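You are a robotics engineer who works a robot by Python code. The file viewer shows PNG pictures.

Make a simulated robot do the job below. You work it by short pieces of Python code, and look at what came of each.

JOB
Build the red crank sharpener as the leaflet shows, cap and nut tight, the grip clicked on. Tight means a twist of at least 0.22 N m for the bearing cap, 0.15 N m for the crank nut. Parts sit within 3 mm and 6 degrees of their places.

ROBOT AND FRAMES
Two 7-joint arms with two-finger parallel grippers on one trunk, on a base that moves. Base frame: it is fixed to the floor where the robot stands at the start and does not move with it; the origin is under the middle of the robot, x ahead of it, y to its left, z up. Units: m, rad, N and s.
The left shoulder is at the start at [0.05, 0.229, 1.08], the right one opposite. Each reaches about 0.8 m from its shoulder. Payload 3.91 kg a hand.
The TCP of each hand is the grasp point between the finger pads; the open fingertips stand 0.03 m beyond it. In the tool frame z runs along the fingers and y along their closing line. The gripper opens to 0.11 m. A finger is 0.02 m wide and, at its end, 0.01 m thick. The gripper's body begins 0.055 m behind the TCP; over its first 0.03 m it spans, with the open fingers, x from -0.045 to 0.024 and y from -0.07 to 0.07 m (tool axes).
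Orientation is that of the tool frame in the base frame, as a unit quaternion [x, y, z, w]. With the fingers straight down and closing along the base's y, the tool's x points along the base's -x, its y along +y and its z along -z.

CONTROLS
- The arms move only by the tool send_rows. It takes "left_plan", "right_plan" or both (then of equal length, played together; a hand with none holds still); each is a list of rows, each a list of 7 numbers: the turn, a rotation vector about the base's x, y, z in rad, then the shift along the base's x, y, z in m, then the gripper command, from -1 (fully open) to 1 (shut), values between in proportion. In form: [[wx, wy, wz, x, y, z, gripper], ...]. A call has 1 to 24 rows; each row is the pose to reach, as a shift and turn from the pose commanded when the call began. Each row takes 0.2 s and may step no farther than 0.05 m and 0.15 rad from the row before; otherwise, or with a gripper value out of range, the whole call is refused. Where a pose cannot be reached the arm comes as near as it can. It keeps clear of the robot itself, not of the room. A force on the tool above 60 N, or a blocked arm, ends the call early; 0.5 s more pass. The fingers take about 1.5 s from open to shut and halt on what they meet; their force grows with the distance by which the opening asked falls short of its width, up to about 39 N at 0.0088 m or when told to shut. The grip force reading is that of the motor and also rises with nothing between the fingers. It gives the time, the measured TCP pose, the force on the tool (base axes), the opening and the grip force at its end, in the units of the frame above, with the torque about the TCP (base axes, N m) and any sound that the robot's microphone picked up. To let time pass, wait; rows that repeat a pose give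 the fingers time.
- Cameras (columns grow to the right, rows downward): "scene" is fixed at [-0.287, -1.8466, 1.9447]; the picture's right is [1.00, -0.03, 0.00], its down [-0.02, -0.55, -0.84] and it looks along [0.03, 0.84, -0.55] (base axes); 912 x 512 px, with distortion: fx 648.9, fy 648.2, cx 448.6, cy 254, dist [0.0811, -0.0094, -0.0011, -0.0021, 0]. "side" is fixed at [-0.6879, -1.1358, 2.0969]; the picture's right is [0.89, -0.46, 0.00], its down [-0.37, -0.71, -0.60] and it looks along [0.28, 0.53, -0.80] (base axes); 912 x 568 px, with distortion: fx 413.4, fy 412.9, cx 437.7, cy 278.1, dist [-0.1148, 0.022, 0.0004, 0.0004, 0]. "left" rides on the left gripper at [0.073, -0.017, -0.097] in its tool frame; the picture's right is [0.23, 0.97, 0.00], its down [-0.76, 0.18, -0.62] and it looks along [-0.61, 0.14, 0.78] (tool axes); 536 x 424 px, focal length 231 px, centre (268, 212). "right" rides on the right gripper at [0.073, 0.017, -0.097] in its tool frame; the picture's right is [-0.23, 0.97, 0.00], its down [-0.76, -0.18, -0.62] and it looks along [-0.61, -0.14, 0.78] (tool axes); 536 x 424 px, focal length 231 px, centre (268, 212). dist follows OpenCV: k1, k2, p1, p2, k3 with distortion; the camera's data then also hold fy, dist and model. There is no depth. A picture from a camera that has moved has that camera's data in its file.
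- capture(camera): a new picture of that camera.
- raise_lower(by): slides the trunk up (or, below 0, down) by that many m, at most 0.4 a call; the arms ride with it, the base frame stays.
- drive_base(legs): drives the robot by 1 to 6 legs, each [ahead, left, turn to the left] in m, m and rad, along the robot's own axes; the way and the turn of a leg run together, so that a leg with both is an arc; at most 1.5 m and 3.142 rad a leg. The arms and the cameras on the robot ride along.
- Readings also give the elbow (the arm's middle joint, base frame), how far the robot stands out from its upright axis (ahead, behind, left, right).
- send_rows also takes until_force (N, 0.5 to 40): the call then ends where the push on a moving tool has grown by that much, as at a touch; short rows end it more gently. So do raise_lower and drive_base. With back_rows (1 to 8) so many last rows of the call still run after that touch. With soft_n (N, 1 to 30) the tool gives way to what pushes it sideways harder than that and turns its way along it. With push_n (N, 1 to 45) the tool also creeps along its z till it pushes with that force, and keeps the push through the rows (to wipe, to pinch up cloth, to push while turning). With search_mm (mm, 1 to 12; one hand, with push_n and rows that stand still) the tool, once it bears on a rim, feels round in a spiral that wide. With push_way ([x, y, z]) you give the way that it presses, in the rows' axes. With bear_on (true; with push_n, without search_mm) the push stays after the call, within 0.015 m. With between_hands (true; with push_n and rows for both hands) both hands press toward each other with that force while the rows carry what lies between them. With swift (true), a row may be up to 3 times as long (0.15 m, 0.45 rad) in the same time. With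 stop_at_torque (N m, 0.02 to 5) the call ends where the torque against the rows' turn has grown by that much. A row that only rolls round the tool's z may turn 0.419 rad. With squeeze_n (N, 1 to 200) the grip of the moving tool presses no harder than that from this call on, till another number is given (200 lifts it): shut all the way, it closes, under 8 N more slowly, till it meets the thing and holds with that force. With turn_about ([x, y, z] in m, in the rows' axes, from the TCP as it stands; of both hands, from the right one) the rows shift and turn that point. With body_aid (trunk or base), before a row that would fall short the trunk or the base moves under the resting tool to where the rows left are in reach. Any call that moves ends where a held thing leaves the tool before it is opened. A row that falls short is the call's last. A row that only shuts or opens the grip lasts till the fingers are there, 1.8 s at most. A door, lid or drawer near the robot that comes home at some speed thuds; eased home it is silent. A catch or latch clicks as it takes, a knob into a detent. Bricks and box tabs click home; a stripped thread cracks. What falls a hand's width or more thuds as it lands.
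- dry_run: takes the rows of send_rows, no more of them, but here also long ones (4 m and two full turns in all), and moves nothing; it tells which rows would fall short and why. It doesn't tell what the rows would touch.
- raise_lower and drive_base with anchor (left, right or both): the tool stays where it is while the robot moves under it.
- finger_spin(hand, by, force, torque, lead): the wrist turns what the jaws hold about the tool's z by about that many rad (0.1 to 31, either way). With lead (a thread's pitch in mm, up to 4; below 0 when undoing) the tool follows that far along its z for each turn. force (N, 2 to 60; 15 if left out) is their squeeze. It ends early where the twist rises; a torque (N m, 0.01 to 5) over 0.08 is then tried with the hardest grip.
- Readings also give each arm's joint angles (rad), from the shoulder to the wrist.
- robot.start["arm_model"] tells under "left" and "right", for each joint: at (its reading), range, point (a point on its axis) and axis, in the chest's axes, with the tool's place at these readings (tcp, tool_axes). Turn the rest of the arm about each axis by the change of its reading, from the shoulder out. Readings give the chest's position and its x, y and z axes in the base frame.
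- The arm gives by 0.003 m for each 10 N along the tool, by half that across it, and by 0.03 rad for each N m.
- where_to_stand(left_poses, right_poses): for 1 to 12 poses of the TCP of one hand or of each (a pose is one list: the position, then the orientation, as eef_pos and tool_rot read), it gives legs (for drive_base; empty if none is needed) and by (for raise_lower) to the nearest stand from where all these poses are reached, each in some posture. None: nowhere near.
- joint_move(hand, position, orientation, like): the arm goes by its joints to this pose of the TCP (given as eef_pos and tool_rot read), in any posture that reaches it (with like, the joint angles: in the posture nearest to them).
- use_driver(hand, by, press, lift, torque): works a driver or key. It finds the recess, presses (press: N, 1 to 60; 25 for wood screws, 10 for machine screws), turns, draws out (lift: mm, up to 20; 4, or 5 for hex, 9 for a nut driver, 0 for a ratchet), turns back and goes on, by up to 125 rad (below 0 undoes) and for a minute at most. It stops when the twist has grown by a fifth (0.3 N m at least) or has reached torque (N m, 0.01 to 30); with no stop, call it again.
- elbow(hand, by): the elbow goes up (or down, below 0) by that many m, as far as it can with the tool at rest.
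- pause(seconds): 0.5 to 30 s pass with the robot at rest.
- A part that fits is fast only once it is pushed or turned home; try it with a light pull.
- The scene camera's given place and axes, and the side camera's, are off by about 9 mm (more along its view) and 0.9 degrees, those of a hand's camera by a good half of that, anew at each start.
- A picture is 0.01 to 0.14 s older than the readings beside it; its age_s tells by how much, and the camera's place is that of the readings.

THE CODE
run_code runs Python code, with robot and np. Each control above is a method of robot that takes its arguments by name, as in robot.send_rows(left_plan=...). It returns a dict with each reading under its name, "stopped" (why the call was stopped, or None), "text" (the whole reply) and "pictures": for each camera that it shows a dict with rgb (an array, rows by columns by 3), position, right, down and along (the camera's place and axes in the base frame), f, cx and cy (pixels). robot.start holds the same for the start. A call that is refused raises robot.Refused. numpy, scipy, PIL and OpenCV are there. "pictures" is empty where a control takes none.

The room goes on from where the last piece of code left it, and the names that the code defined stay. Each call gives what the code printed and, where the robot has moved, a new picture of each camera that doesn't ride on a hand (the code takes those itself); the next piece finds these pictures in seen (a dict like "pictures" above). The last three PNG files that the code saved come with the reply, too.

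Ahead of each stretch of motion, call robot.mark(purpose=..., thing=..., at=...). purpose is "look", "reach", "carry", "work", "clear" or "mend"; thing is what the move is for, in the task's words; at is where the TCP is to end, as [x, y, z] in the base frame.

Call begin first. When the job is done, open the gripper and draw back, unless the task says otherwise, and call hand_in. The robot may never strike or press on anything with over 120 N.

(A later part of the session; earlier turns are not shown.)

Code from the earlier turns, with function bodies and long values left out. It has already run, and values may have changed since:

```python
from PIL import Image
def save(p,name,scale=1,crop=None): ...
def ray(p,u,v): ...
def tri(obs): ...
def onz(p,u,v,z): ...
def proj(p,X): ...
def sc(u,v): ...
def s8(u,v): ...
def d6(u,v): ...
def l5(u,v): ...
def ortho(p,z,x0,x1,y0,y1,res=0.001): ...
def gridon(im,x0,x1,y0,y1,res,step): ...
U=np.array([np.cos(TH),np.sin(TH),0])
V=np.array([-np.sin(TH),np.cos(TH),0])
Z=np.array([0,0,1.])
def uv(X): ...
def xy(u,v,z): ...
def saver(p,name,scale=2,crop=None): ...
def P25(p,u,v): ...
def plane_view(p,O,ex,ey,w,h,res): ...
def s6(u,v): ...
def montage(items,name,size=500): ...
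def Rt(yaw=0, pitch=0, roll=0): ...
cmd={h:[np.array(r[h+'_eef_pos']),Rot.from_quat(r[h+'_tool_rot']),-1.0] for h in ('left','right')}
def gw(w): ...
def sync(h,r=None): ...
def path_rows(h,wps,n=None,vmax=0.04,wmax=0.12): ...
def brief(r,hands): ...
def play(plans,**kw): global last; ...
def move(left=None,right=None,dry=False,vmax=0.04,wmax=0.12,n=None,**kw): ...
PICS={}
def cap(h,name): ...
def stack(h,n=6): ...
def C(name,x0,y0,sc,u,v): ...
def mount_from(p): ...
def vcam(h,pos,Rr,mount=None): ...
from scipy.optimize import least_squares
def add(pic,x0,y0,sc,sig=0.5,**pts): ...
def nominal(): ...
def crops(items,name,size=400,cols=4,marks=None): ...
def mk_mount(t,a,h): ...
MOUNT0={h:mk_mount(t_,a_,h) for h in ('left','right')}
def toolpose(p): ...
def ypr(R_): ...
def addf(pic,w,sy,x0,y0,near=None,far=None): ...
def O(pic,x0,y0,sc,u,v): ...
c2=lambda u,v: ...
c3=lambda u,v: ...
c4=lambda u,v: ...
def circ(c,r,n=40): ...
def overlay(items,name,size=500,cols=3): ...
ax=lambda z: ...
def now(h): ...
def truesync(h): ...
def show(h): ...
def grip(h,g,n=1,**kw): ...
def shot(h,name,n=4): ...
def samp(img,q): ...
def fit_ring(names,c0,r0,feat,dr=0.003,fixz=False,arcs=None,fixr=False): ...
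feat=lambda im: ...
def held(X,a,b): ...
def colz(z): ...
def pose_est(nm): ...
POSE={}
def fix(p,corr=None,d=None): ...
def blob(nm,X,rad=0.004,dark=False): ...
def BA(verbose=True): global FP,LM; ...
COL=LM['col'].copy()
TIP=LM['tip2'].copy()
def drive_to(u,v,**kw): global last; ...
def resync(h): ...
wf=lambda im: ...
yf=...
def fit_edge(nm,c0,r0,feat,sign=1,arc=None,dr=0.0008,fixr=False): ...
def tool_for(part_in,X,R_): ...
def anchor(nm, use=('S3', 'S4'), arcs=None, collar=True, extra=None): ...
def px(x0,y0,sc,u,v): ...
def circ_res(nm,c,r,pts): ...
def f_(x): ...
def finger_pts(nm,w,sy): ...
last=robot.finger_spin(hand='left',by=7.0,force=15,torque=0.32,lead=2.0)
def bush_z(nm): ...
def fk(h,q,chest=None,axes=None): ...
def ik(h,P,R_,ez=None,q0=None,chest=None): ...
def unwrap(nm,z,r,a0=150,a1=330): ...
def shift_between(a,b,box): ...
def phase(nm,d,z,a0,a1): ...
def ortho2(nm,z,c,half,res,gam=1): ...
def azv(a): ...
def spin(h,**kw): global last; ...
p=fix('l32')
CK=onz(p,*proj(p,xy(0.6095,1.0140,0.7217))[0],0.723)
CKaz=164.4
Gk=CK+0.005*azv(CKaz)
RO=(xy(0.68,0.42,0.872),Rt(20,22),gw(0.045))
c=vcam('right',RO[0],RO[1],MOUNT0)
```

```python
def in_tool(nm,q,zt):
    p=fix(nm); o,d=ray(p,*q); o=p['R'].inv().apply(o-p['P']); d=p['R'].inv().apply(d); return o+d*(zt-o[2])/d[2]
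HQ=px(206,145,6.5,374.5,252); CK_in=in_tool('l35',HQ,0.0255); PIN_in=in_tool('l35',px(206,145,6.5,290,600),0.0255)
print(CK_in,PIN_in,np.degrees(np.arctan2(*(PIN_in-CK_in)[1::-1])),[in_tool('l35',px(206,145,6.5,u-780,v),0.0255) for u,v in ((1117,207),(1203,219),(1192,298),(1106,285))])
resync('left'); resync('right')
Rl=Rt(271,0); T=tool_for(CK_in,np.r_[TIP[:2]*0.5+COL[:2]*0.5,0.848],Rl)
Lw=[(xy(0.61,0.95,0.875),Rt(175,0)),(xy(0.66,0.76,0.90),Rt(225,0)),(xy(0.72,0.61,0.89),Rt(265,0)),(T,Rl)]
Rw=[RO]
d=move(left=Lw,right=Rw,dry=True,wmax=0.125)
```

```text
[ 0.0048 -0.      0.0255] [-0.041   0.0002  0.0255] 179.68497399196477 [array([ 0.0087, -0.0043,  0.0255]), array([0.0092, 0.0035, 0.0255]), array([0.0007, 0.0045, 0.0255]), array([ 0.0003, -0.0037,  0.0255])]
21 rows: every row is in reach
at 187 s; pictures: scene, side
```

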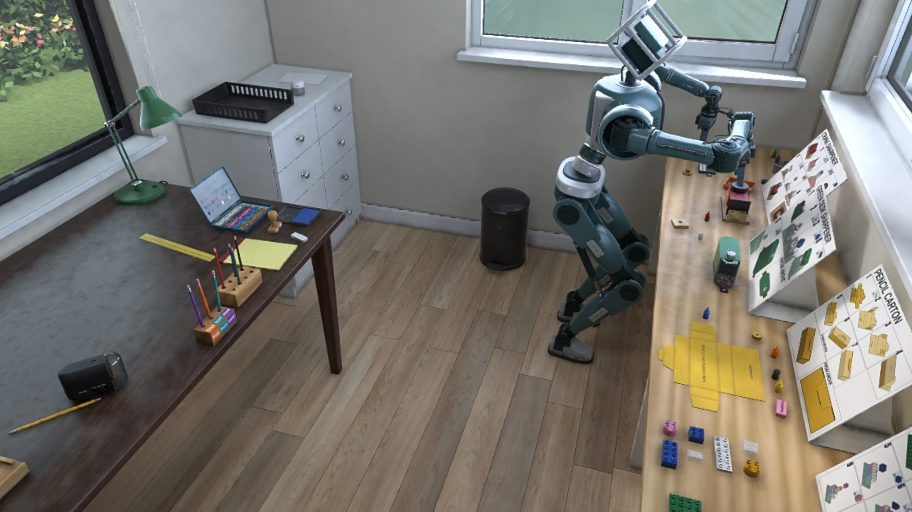

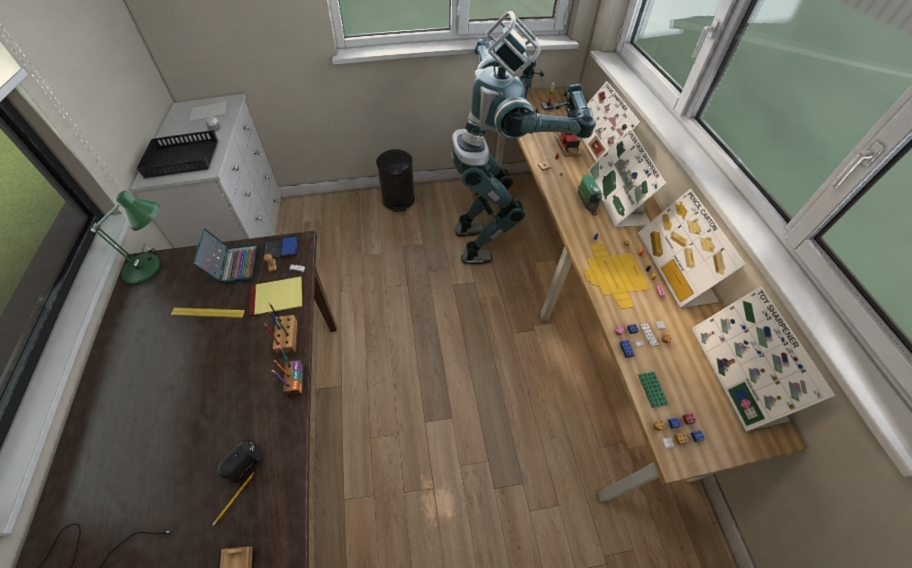

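```python
def move2(main,wm,other,wo,start=0.0,vmax=0.04,wmax=0.12,**kw):
    qm=path_rows(main,wm,None,vmax,wmax); qo=path_rows(other,wo,None,vmax,wmax)
    k=int(start*len(qm)); z=np.r_[np.zeros(6),cmd[other][2]]
    qo=np.vstack([[z]*k+list(qo)]); n=max(len(qm),len(qo))
    pad=lambda q: np.vstack([list(q)+[q[-1]]*(n-len(q))])
    assert n<=24,n
    return play({main:pad(qm),other:pad(qo)},**kw)
robot.mark(purpose='carry',thing='crank arm',at=list(T))
move2('left',Lw,'right',Rw,wmax=0.125)
shot('left','l36'); shot('right','r37')
p=fix('l36'); ck=p['P']+p['R'].apply(CK_in); print(uv(ck))
def sqr(c,h,yaw=1.0):
    a=azv(yaw); b=azv(yaw+90); t=np.linspace(-1,1,4)[:-1]
    return np.array([c+h*(s*a+x*s*b) for s in (1,-1) for x in t]+[c+h*(s*b-x*s*a) for s in (1,-1) for x in t])
pts=[circ(colz(0.8134),0.0102),sqr(ck,0.004),circ(ck,0.0102),circ(TIP,0.003,10),np.array([p['P']+p['R'].apply(PIN_in+[0,0,-z]) for z in (0,0.005,0.01,0.015)])]
overlay([('l36',(264,175),50,pts),('r37',colz(0.835),45,pts)],'a.png',size=780)
```

```text
left uvz [0.7268 0.5646 0.8722] yaw,pitch,roll [-89.2   0.3   0.1] F [0.7 0.7 0. ] M [0.02 0.01 0.03] w 0.0184 gf 38.6 q [1.407, 0.412, -1.405, 1.595, -1.717, 1.665, 2.752]
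right uvz [0.6784 0.4218 0.8734] yaw,pitch,roll [20.1 22.3 -0. ] F [-0.5  0.2 -0.7] M [0.02 0.04 0.03] w 0.0447 gf 0.0 q [1.494, 0.641, -1.599, 2.101, -2.014, 1.372, -1.991]
stopped: None t 191.6 chest [0.2499 0.4998 1.0794]
left joints allow a turn about the tool's z of: [5.76, -0.175]
right joints allow a turn about the tool's z of: [5.411, -1.047]
[0.7266 0.5694 0.847 ]
at 192 s; pictures: scene, side, a.png
```

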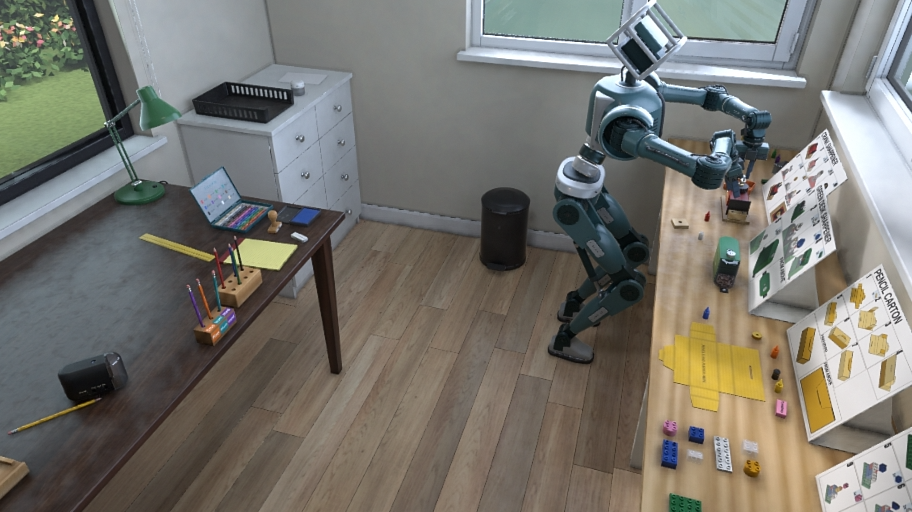

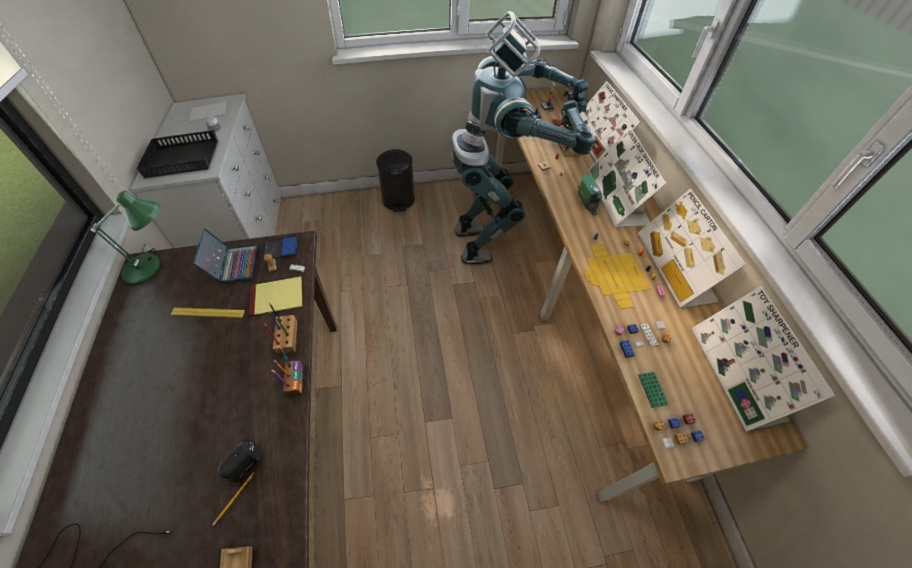

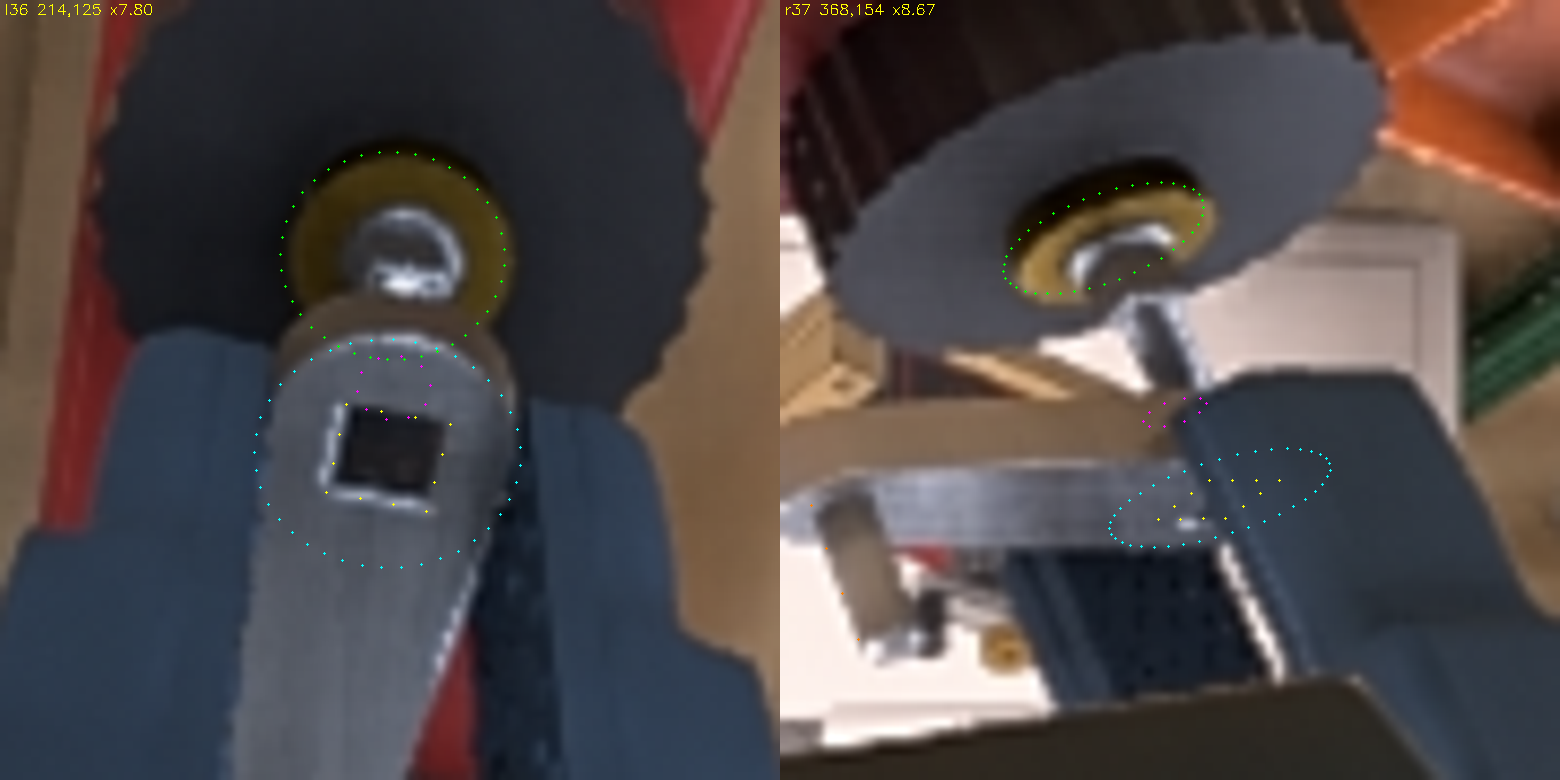

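```python
BUSH=colz(0.8134)
def anchor_bush(nm,arc=None,extra=None,use=()):
    POSE.pop(nm,None)
    c,r_,f=fit_edge(nm,BUSH,0.0102,yf,arc=arc,fixr=True); print(nm,'bush seen at',uv(c))
    anchor(nm,use=use,collar=False,extra=[(BUSH,proj(fix(nm),c)[0],0.15)]+(extra or []))
anchor_bush('l36',arc=(90,110)); anchor_bush('r37',arc=(235,120))
def line_res(nm,A_,B2,q):
    a,b=proj(fix(nm),[A_,B2]); n=np.array([-(b-a)[1],(b-a)[0]]); n/=np.linalg.norm(n); return (np.asarray(q)-a)@n
def crank_fit(ln,rn,near,far,yaw=270.8):
    a=azv(yaw); b=azv(yaw-90)   # b points to the robot
    def f(x):
        r_=list(proj(fix(ln),x)[0]-HQ)
        for sg,qs in ((1,near),(-1,far)):
            for q in qs: r_.append(line_res(rn,x+sg*0.0102*b,x+0.04*a+sg*0.0067*b,q))
        return r_
    s=least_squares(f,ck,x_scale=0.001); print('hole',uv(s.x),np.round(s.fun,2)); return s.x
R37=lambda u,v:px(368,154,780/90,u-780,v)
ck2=crank_fit('l36','r37',[R37(950,465),R37(1150,461)],[R37(1000,547),R37(1200,546)])
p=fix('l36'); print('in tool',p['R'].inv().apply(ck2-p['P']),'shaft',uv(COL),uv(TIP))
pt,e=tri([(fix('l36'),*px(206,145,6.5,286,702)),(fix('r37'),*R37(895,645))]); print('pin top',uv(pt),e)
pt0,e=tri([(fix('l33'),*px(206,145,6.5,287,703)),(fix('l32'),*px(206,125,6.5,313,638)),O('l0',419,250,700/32,562,380)]); print('pin top on table',uv(pt0),e)
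```

```text
l36 bush seen at [0.7274 0.5697 0.8134]
l36 anchored on 1 shift [-0.0008  0.     -0.0001] res [-0.2 -0.1]
r37 bush seen at [0.7277 0.5722 0.8134]
r37 anchored on 1 shift [ 0.0002 -0.0009 -0.0009] res [-0.4 -0.3]
hole [0.7258 0.5695 0.8469] [ 0.    0.    0.32 -0.31 -0.55  0.54]
in tool [ 0.0048 -0.      0.0255] shaft [0.7266 0.5698 0.7971] [0.727  0.5694 0.836 ]
pin top [0.7267 0.5253 0.8629] [0.00042276698225414725, 0.000422766982254155]
pin top on table [0.5664 1.0254 0.7377] [0.0003570698776030805, 0.00038775772140882853, 0.00015257971302785523]
at 192 s; pictures: none, as the robot has not moved
```

```python
dxy=0.0009*U+0.0001*V
rows=[np.r_[0,0,0,dxy-0.001*Z,1]]+[np.r_[0,0,0,dxy-dz*Z,1] for dz in (0.003,0.0055,0.008,0.0105,0.013,0.015)]
robot.mark(purpose='carry',thing='crank arm',at=list(cmd['left'][0]+dxy-0.026*Z))
play({'left':np.array(rows)},until_force=3)
shot('left','l37'); shot('right','r38'); POSE['r38']=POSE['r37']
crops([('l37',264,185,34),('r38',405,195,45)],'a.png',size=780); print(uv(fix('l37')['P']))
```

```text
left uvz [0.7273 0.5667 0.8572] yaw,pitch,roll [-89.3   0.3   0.1] F [ 0.5  0.4 -0.5] M [0.02 0.04 0.  ] w 0.0184 gf 38.9 q [1.382, 0.412, -1.421, 1.587, -1.74, 1.641, 2.742]
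stopped: None t 193.4 chest [0.2499 0.4998 1.0794]
left joints allow a turn about the tool's z of: [5.76, -0.175]
[0.728  0.5658 0.8568]
at 193 s; pictures: scene, side, a.png
```

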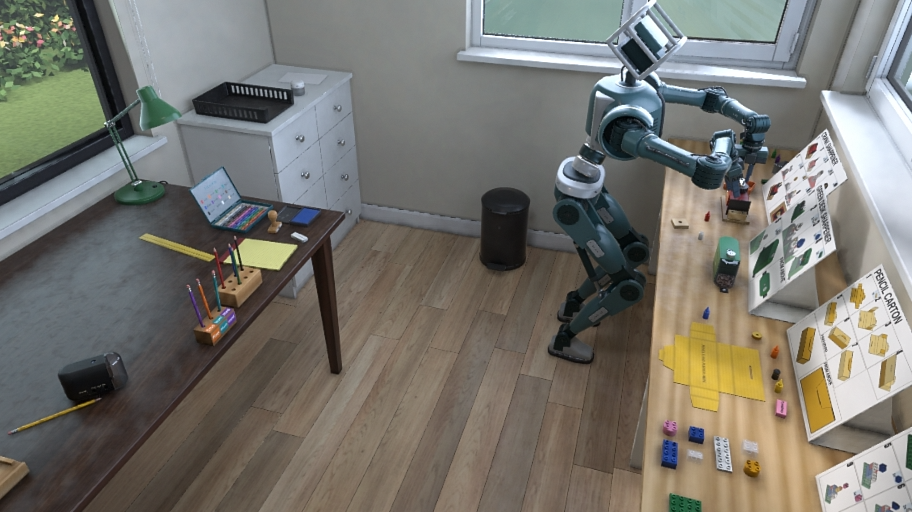

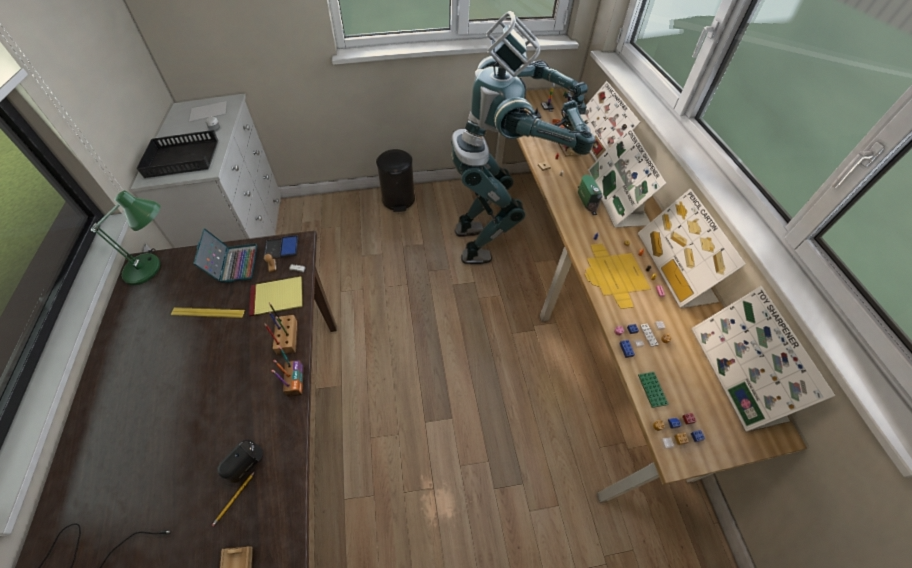

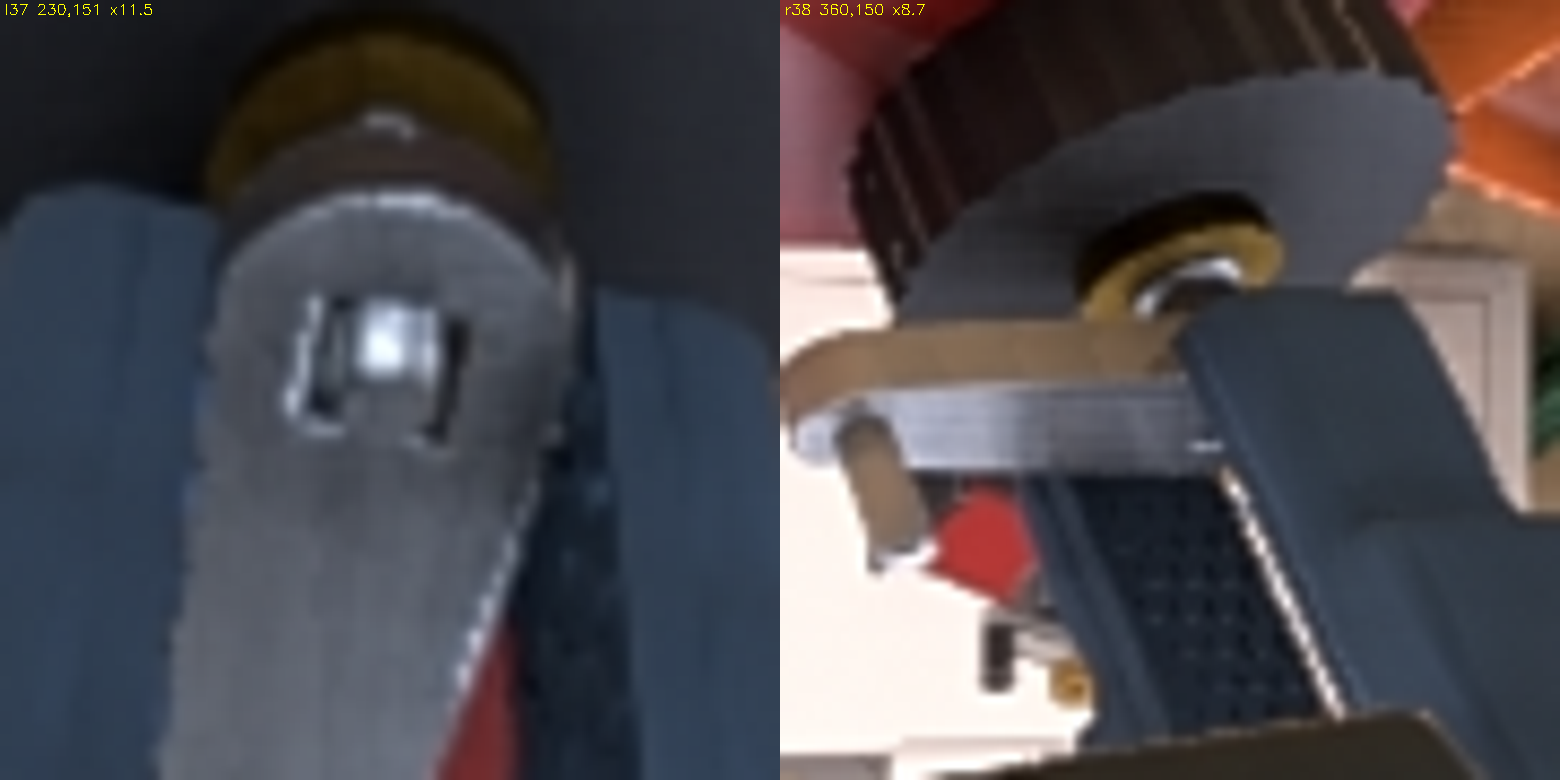

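```python
rows=[np.r_[0,0,0,0,0,-dz,1] for dz in np.arange(0.002,0.0181,0.002)]
play({'left':np.array(rows)},until_force=6)
shot('left','l38'); shot('right','r39'); POSE['r39']=POSE['r37']
crops([('l38',264,190,34),('r39',405,195,45)],'a.png',size=780); print(uv(fix('l38')['P']))
```

```text
left uvz [0.7266 0.5667 0.8481] yaw,pitch,roll [-89.3   0.4   0.1] F [0.2 0.6 0.8] M [ 0.    0.02 -0.01] w 0.0184 gf 38.8 q [1.368, 0.414, -1.428, 1.585, -1.754, 1.625, 2.738]
stopped: stopped in row 8 (left hand): the force on the tool changed by as much as was asked; the commanded pose now lies on the row's line, as far along as the tool got t 195.5 chest [0.2498 0.4997 1.0794]
left joints allow a turn about the tool's z of: [5.76, -0.175]
stopped in row 8 (left hand): the force on the tool changed by as much as was asked; the commanded pose now lies on the row's line, as far along as the tool got
[0.7273 0.5665 0.8476]
at 195 s; pictures: scene, side, a.png
```

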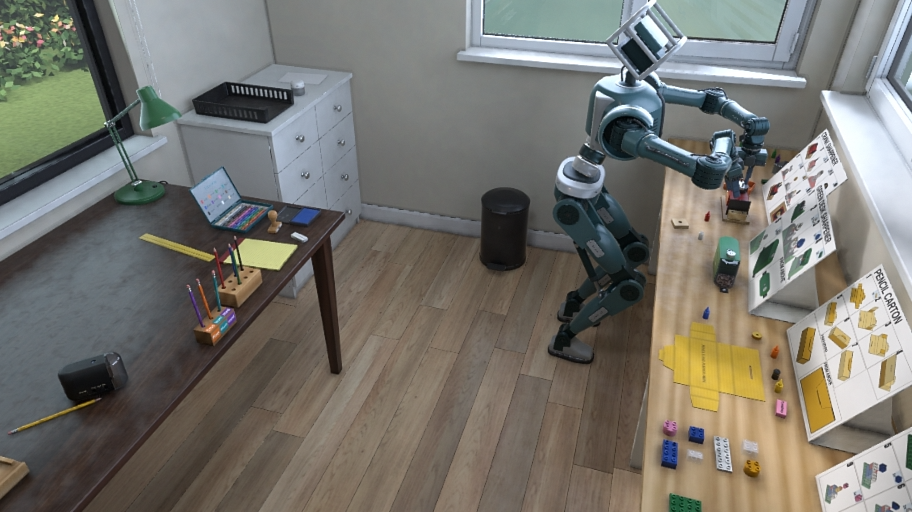

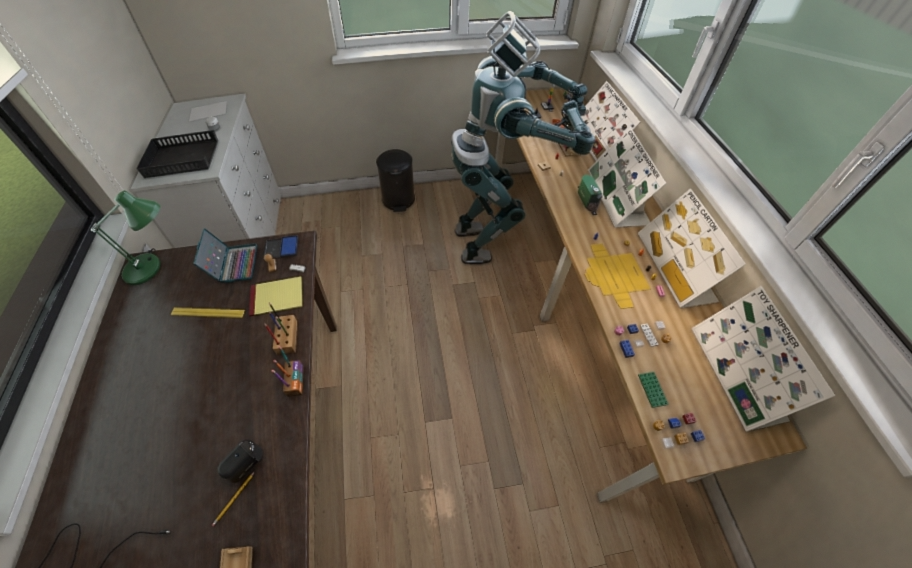

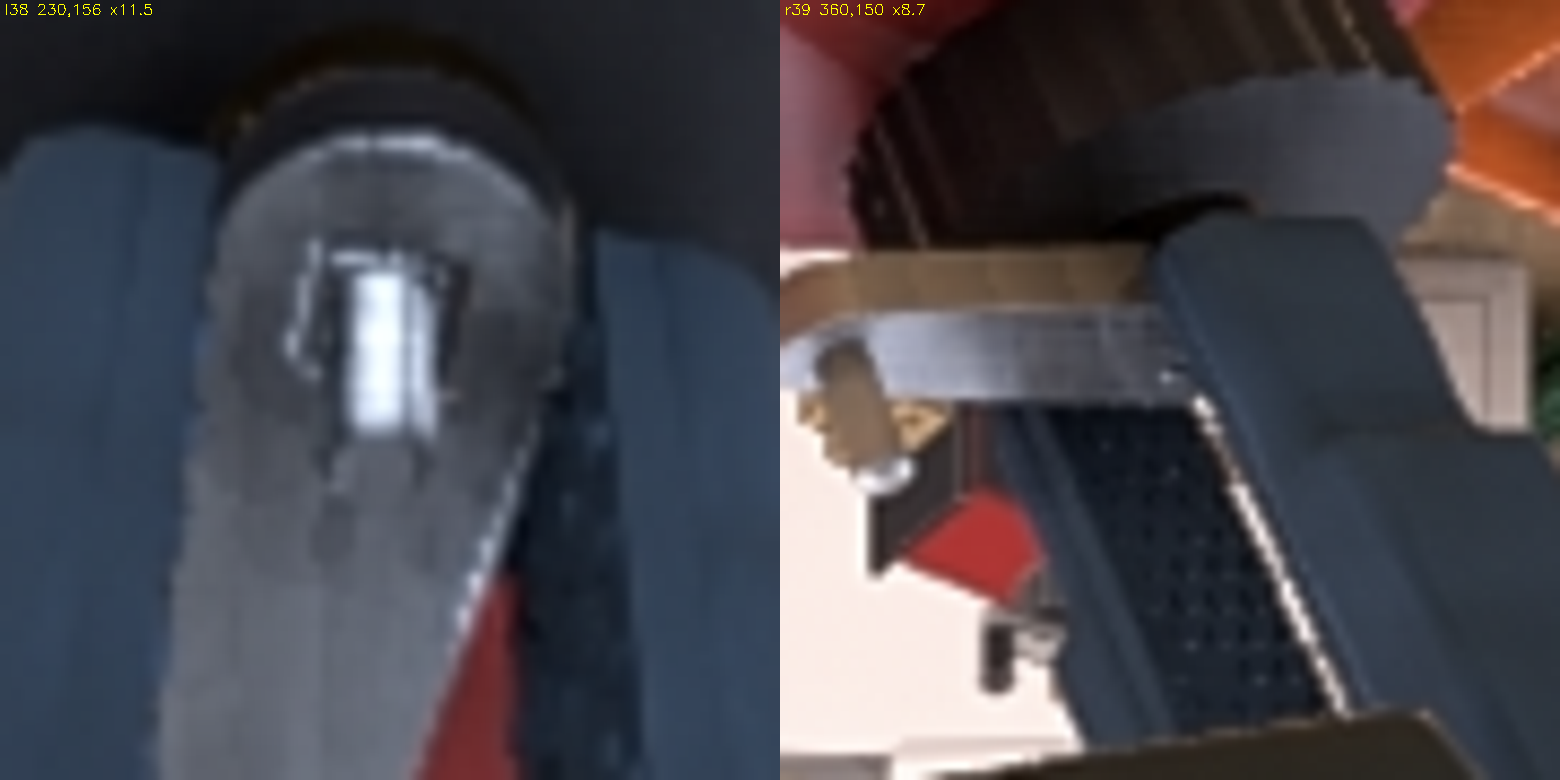

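```python
robot.mark(purpose='clear',thing='crank arm',at=list(cmd['left'][0]+0.055*Z))
grip('left',gw(0.04))
resync('left')
Lw=[(cmd['left'][0]+0.03*Z,Rt(270.5,0)),(xy(0.722,0.575,0.905),Rt(270,0))]
Rw=[(xy(0.725,0.33,0.90),Rt(-45,0),gw(0.035))]
move2('right',Rw,'left',Lw,vmax=0.025)
shot('left','l39'); shot('right','r40')
crops([('l39',264,150,60)],'a.png',size=780)
print(cmd['left'][2],cmd['right'][2])
```

```text
left uvz [0.7266 0.5668 0.848 ] yaw,pitch,roll [-89.3   0.4   0.1] F [-0.7 -0.5  0.5] M [0.01 0.03 0.  ] w 0.0404 gf 0.1 q [1.368, 0.414, -1.429, 1.585, -1.754, 1.625, 2.74]
stopped: None t 196.0 chest [0.2498 0.4997 1.0794]
left joints allow a turn about the tool's z of: [5.76, -0.175]
right uvz [0.7248 0.3323 0.8993] yaw,pitch,roll [-44.9   0.2   0.1] F [ 0.2 -0.6 -0.1] M [-0.02 -0.05  0.02] w 0.0359 gf 0.0 q [1.506, 0.693, -1.456, 1.723, -1.613, 1.649, -1.339]
left uvz [0.7223 0.5739 0.9063] yaw,pitch,roll [-89.9  -0.2  -0. ] F [0.1 0.1 0.7] M [-0.02 -0.01  0.02] w 0.0404 gf 0.1 q [1.456, 0.435, -1.368, 1.627, -1.669, 1.73, 2.751]
stopped: None t 199.1 chest [0.2498 0.4997 1.0794]
left joints allow a turn about the tool's z of: [5.76, -0.175]
right joints allow a turn about the tool's z of: [4.363, -1.571]
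0.2727272727272727 0.36363636363636354
at 199 s; pictures: scene, side, a.png
```

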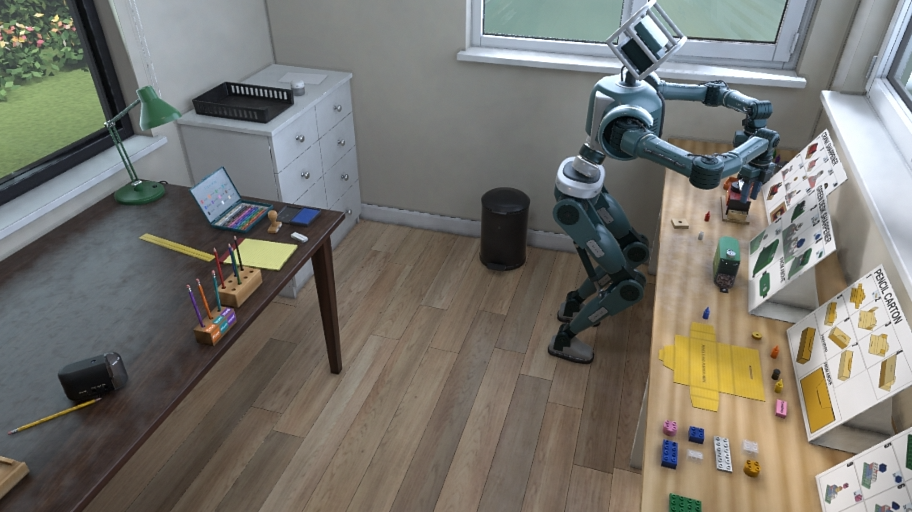

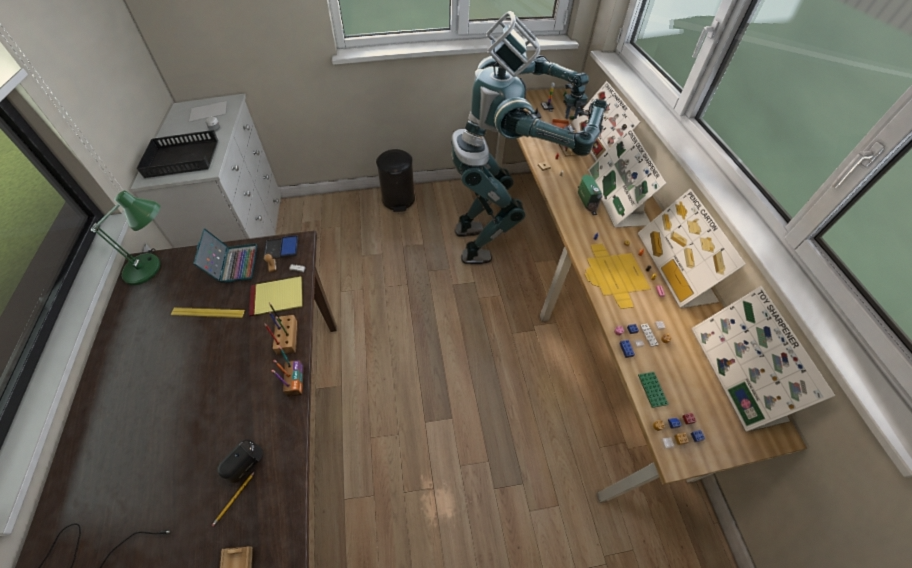

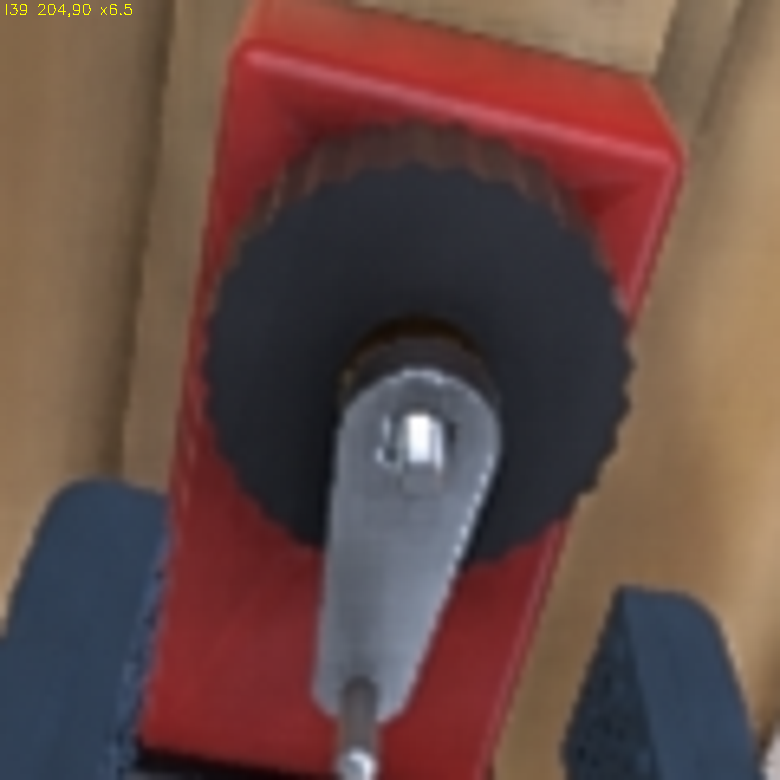

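```python
robot.mark(purpose='reach',thing='crank nut and grip',at=list(xy(0.695,-0.35,0.90)))
drive_to(0.22,-0.18)
shot('left','l40'); shot('right','r41')
saver(PICS['l40'],'l.png',2); saver(PICS['r41'],'r.png',2)
```

```text
left uvz [0.6985 0.0822 0.9059] yaw,pitch,roll [-89.9  -0.2  -0. ] F [-0.3 -0.1  0.3] M [0.02 0.01 0.01] w 0.0404 gf 0.0 q [1.456, 0.435, -1.368, 1.627, -1.669, 1.73, 2.751]
right uvz [ 0.7017 -0.1626  0.899 ] yaw,pitch,roll [-44.9   0.4   0.1] F [ 0.7 -0.1  0.2] M [-0.   -0.02  0.01] w 0.0359 gf 0.1 q [1.508, 0.693, -1.457, 1.723, -1.613, 1.649, -1.339]
stopped: stopped in leg 1: the robot was blocked (the scanner: something stands in the base's way); the commanded pose is now the measured one t 207.9 chest [0.2273 0.0072 1.0795]
stops so far: 1
stopped in leg 1: the robot was blocked (the scanner: something stands in the base's way); the commanded pose is now the measured one
[0.2163, -0.0698, -0.342]
at 208 s; pictures: scene, side, l.png, r.png
```

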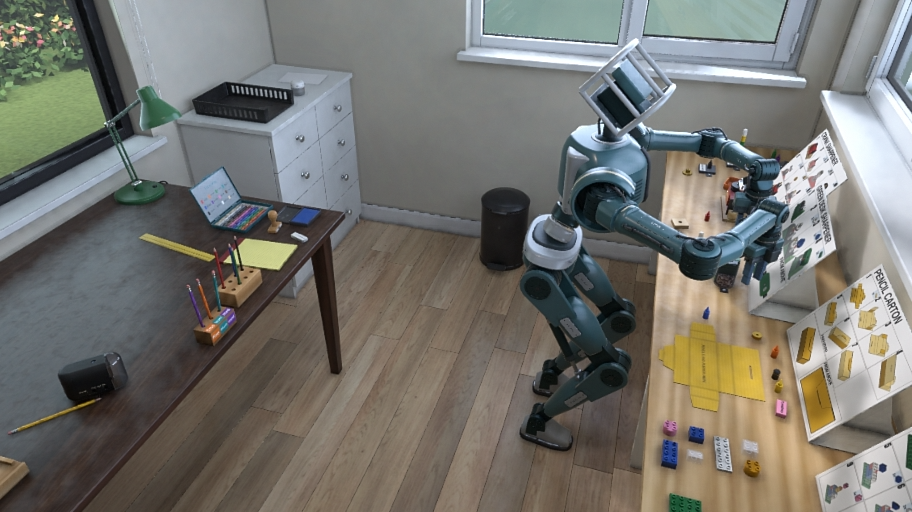

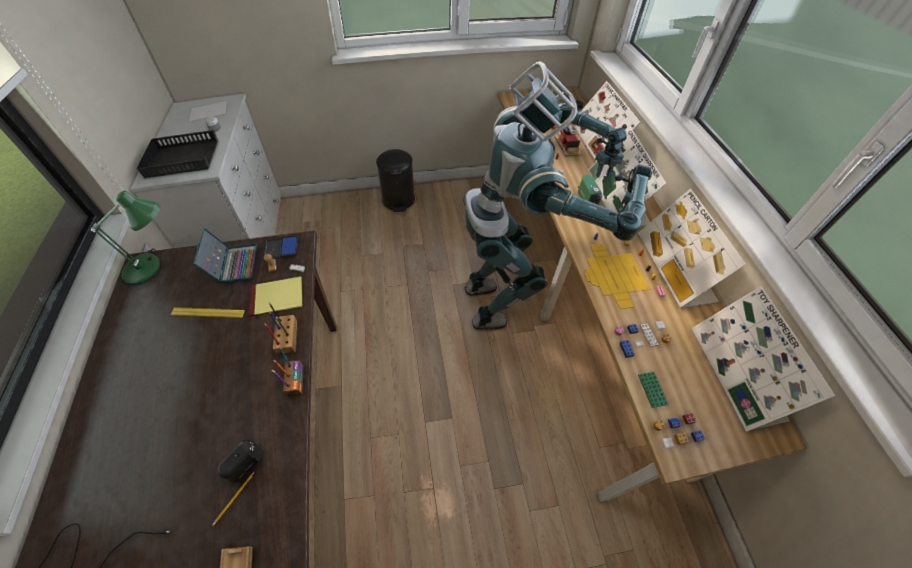

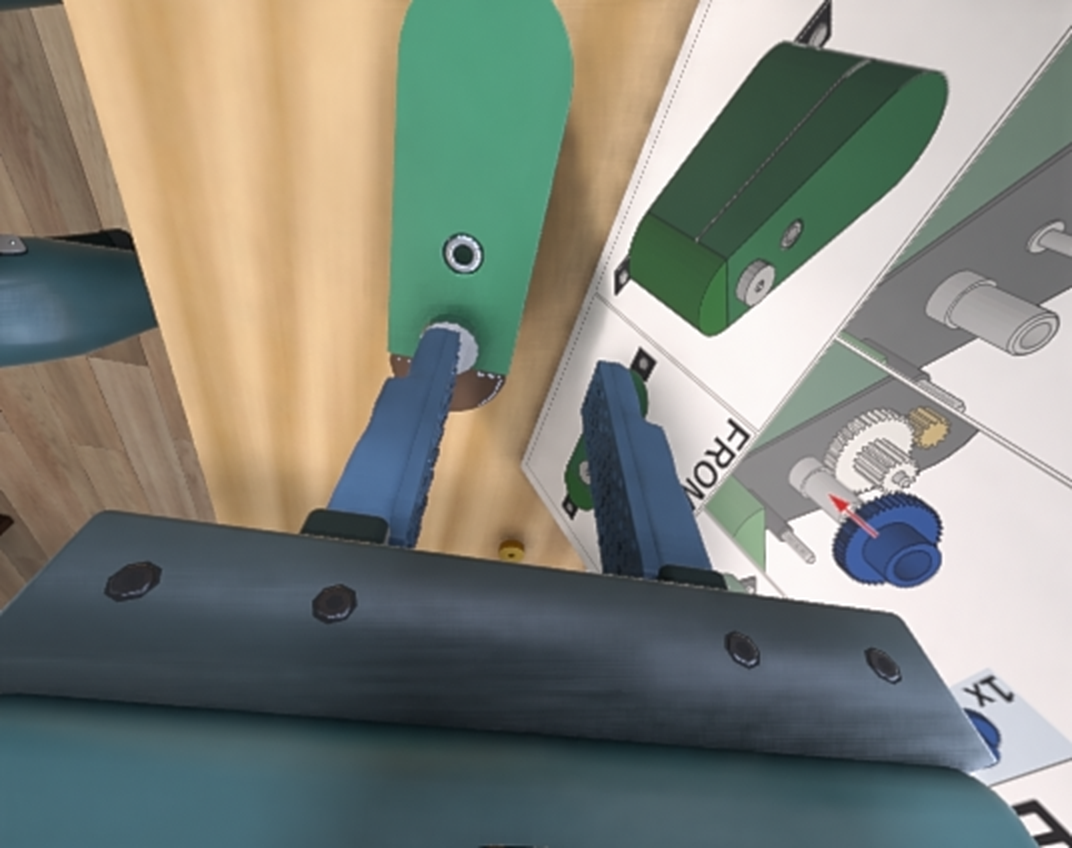

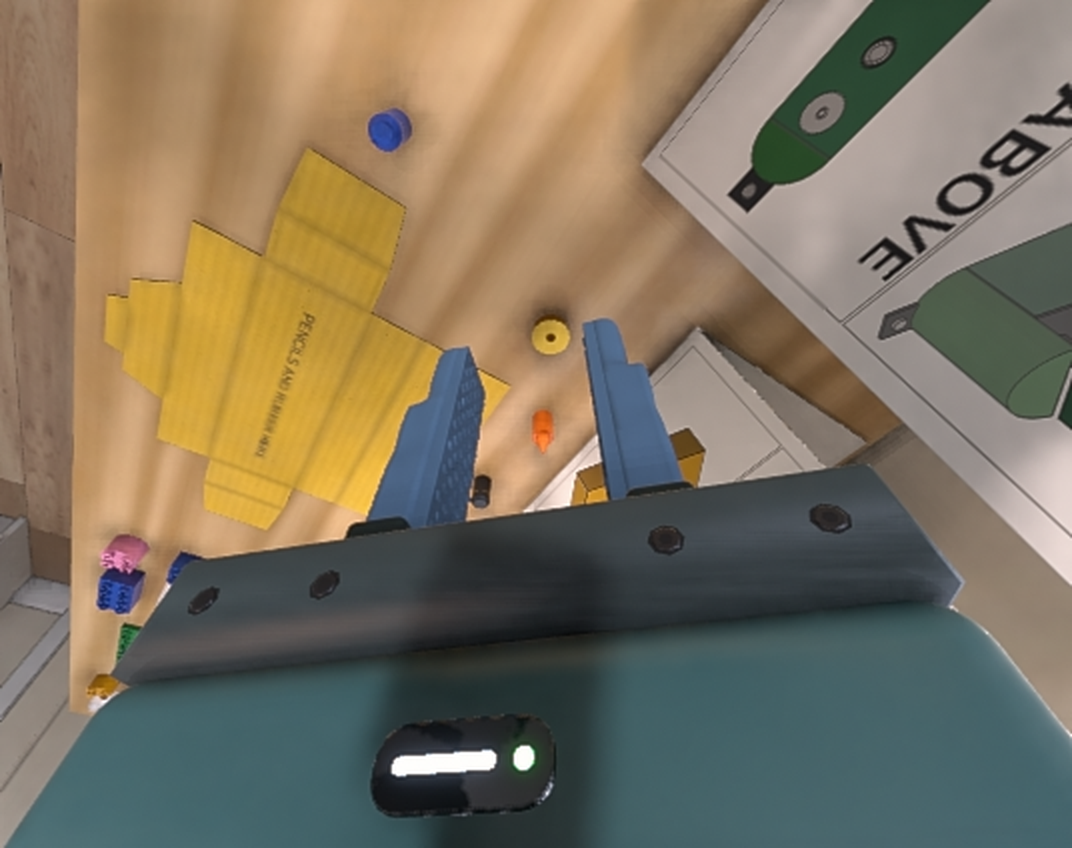

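```python
def drive_via(pts,**kw):
    global last
    hx=last['robot x, y, heading']; hd=hx[2]; cur=np.array(last['chest position'][:2])*0.7+np.array(hx[:2])*0.3
    c,s=np.cos(-hd),np.sin(-hd); legs=[]
    for u,v in pts:
        g=xy(u,v,0)[:2]; d_=np.array([[c,-s],[s,c]])@(g-cur); legs.append([float(d_[0]),float(d_[1]),0.0]); cur=g
    last=robot.drive_base(legs=legs,**kw)
    for h in ('left','right'): resync(h)
    brief(last,['left','right']); return last
robot.mark(purpose='mend',thing='crank nut and grip',at=list(xy(0.665,-0.41,0.90)))
drive_via([(0.19,-0.035),(0.19,-0.24)])
shot('left','l41'); shot('right','r42')
saver(PICS['l41'],'l.png',2); saver(PICS['r42'],'r.png',2)
```

```text
left uvz [ 0.6599 -0.1642  0.9068] yaw,pitch,roll [-89.9  -0.2  -0. ] F [-0.4  0.3 -0.4] M [-0.03  0.01  0.02] w 0.0404 gf 0.0 q [1.456, 0.435, -1.368, 1.627, -1.669, 1.73, 2.751]
right uvz [ 0.6626 -0.4082  0.8992] yaw,pitch,roll [-44.9   0.4   0.1] F [-0.1 -0.1  0.2] M [-0.02 -0.03  0.01] w 0.0359 gf 0.1 q [1.508, 0.693, -1.457, 1.723, -1.613, 1.649, -1.339]
stopped: None t 211.0 chest [ 0.1893 -0.2388  1.0801]
stops so far: 1
at 211 s; pictures: scene, side, l.png, r.png
```

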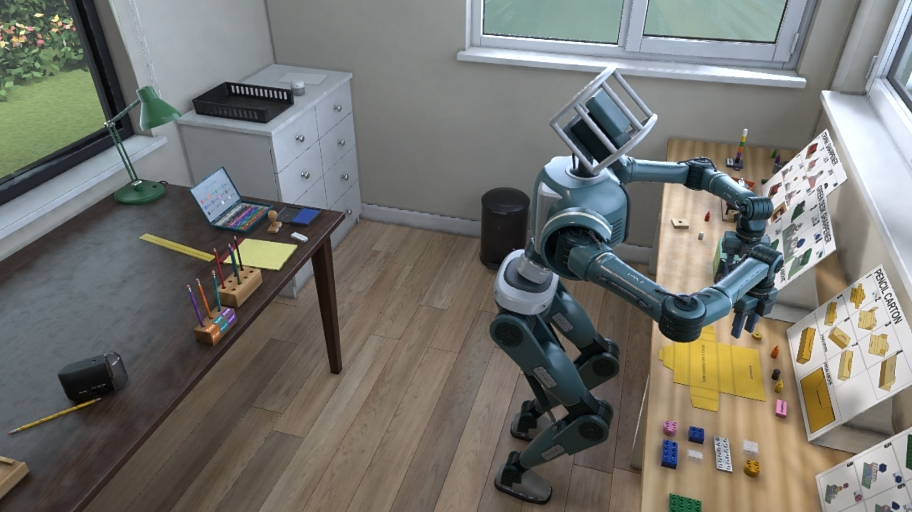

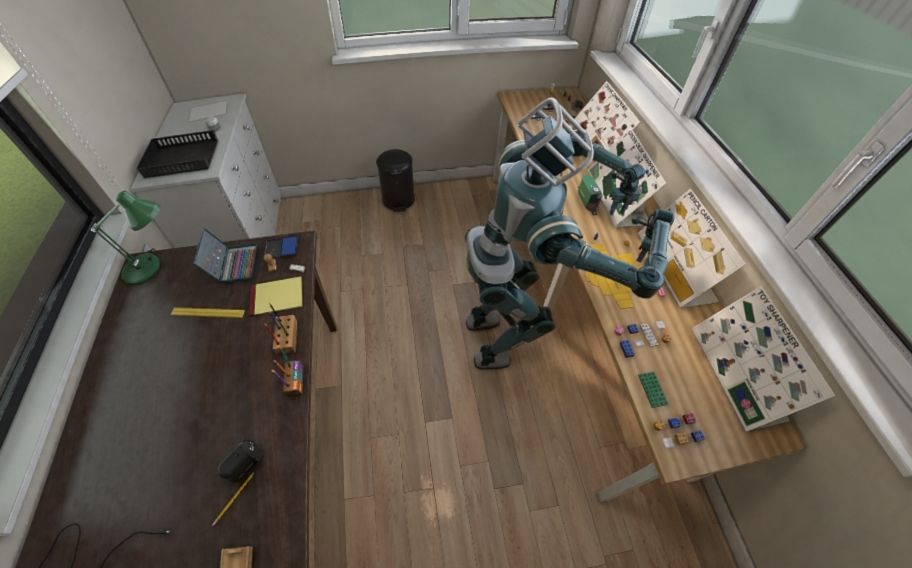

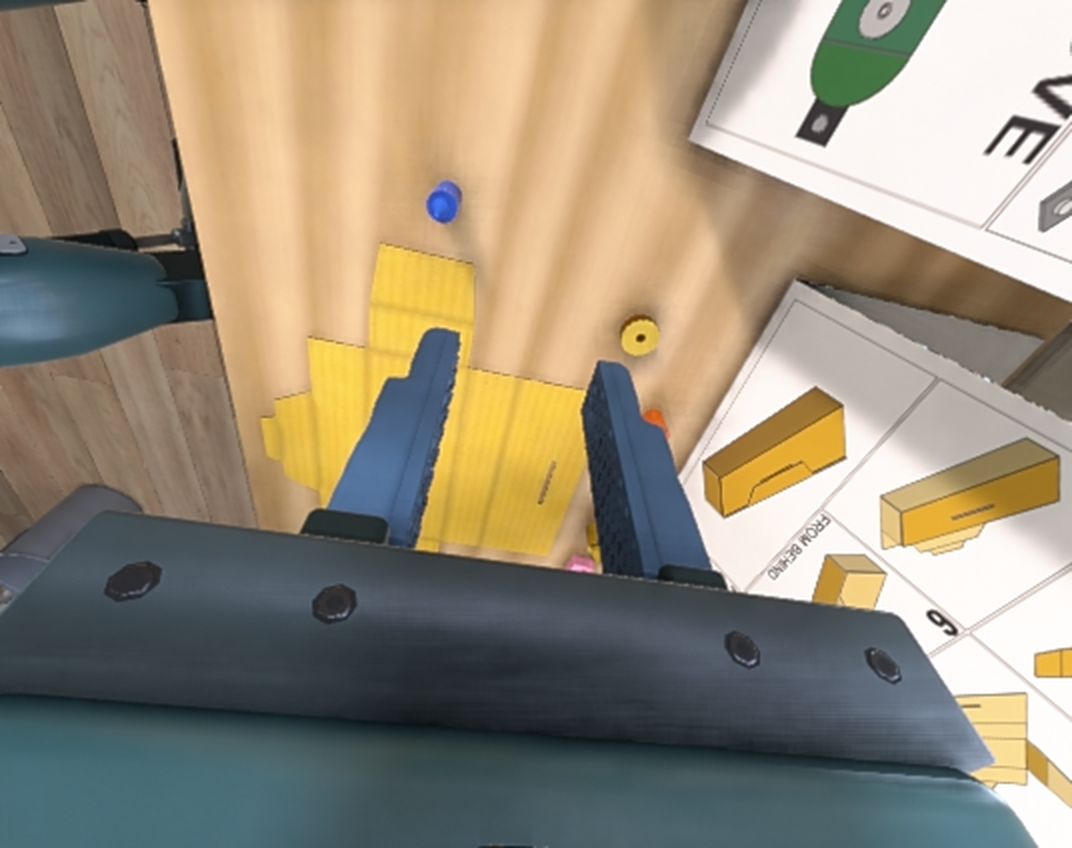

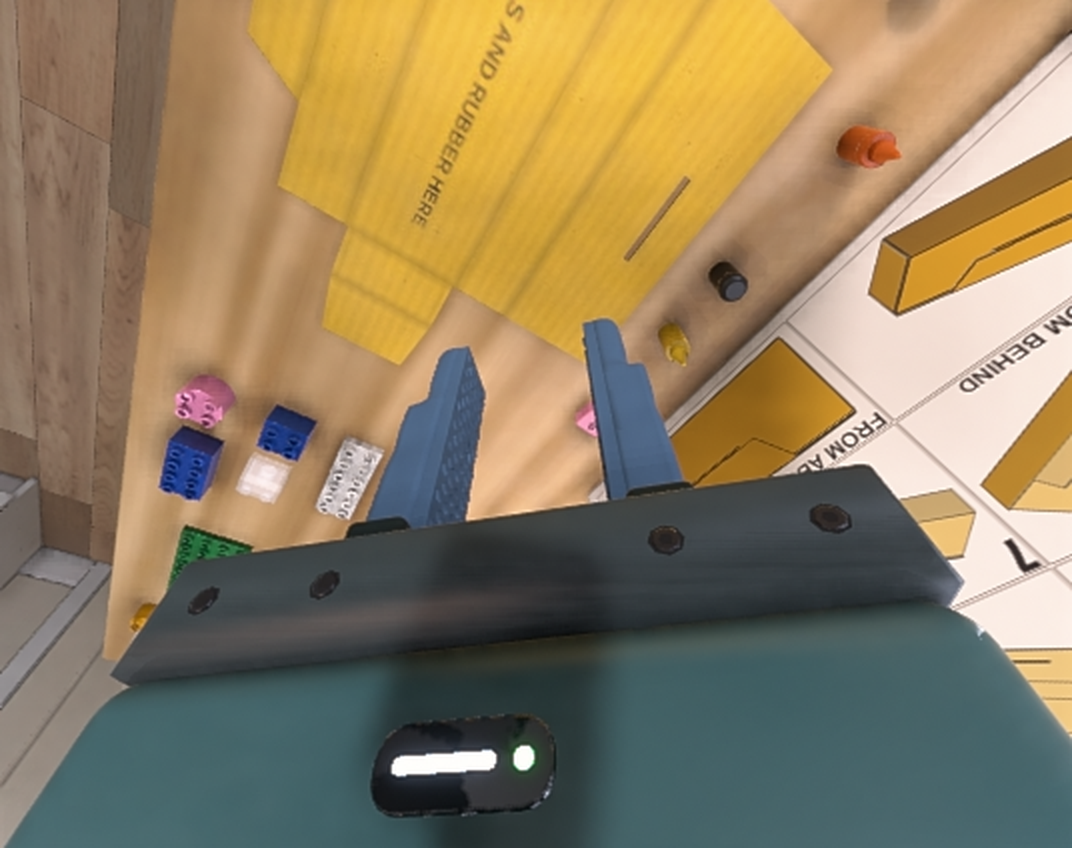

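```python
def T2(*obs):
    X,e=tri([O(n,0,0,2,u,v) for n,u,v in obs]); return X,np.round(e,4)
for k,ob in dict(nut=[('l41',640,338),('r41',550,338),('r16',849,279),('l12',99,376),('l13',40,540)],grip=[('r42',733,289),('r16',611,374),('r41',481,502)],greenBR=[('l41',688,141),('r41',643,163)],cartonBL=[('l41',795,281),('r41',697,326),('r16',903,365)],yellow=[('r42',685,367),('r16',546,402)],orange=[('r42',901,154),('r16',750,373),('r41',544,452)]).items():
    X,e=T2(*ob); print(k,uv(X),e)
    if k=='nut': NUT=X
    if k=='grip': GR=X
pts=[circ(NUT,0.011),circ(np.r_[NUT[:2],0.7165],0.011)]; pg=[circ(GR,0.005,16),circ(GR-0.003*Z,0.007,20),circ(np.r_[GR[:2],0.7165],0.007,20)]
overlay([('l41',NUT,14,pts),('r16',NUT,16,pts),('l13',NUT,20,pts),('r42',GR-0.01*Z,14,pg),('r16',GR-0.01*Z,14,pg),('r41',GR-0.01*Z,12,pg)],'a.png',size=520)
```

```text
nut [ 0.7468 -0.2138  0.7278] [0.0005 0.0008 0.0002 0.0011 0.001 ]
grip [ 0.7793 -0.371   0.7379] [0.0013 0.0008 0.0013]
greenBR [ 0.7365 -0.1041  0.7075] [0.0003 0.0003]
cartonBL [ 0.8291 -0.1582  0.7197] [0.0003 0.0013 0.001 ]
yellow [ 0.7832 -0.4204  0.7519] [0.0003 0.0003]
orange [ 0.785  -0.2811  0.7558] [0.0014 0.0012 0.0002]
at 211 s; pictures: a.png
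```

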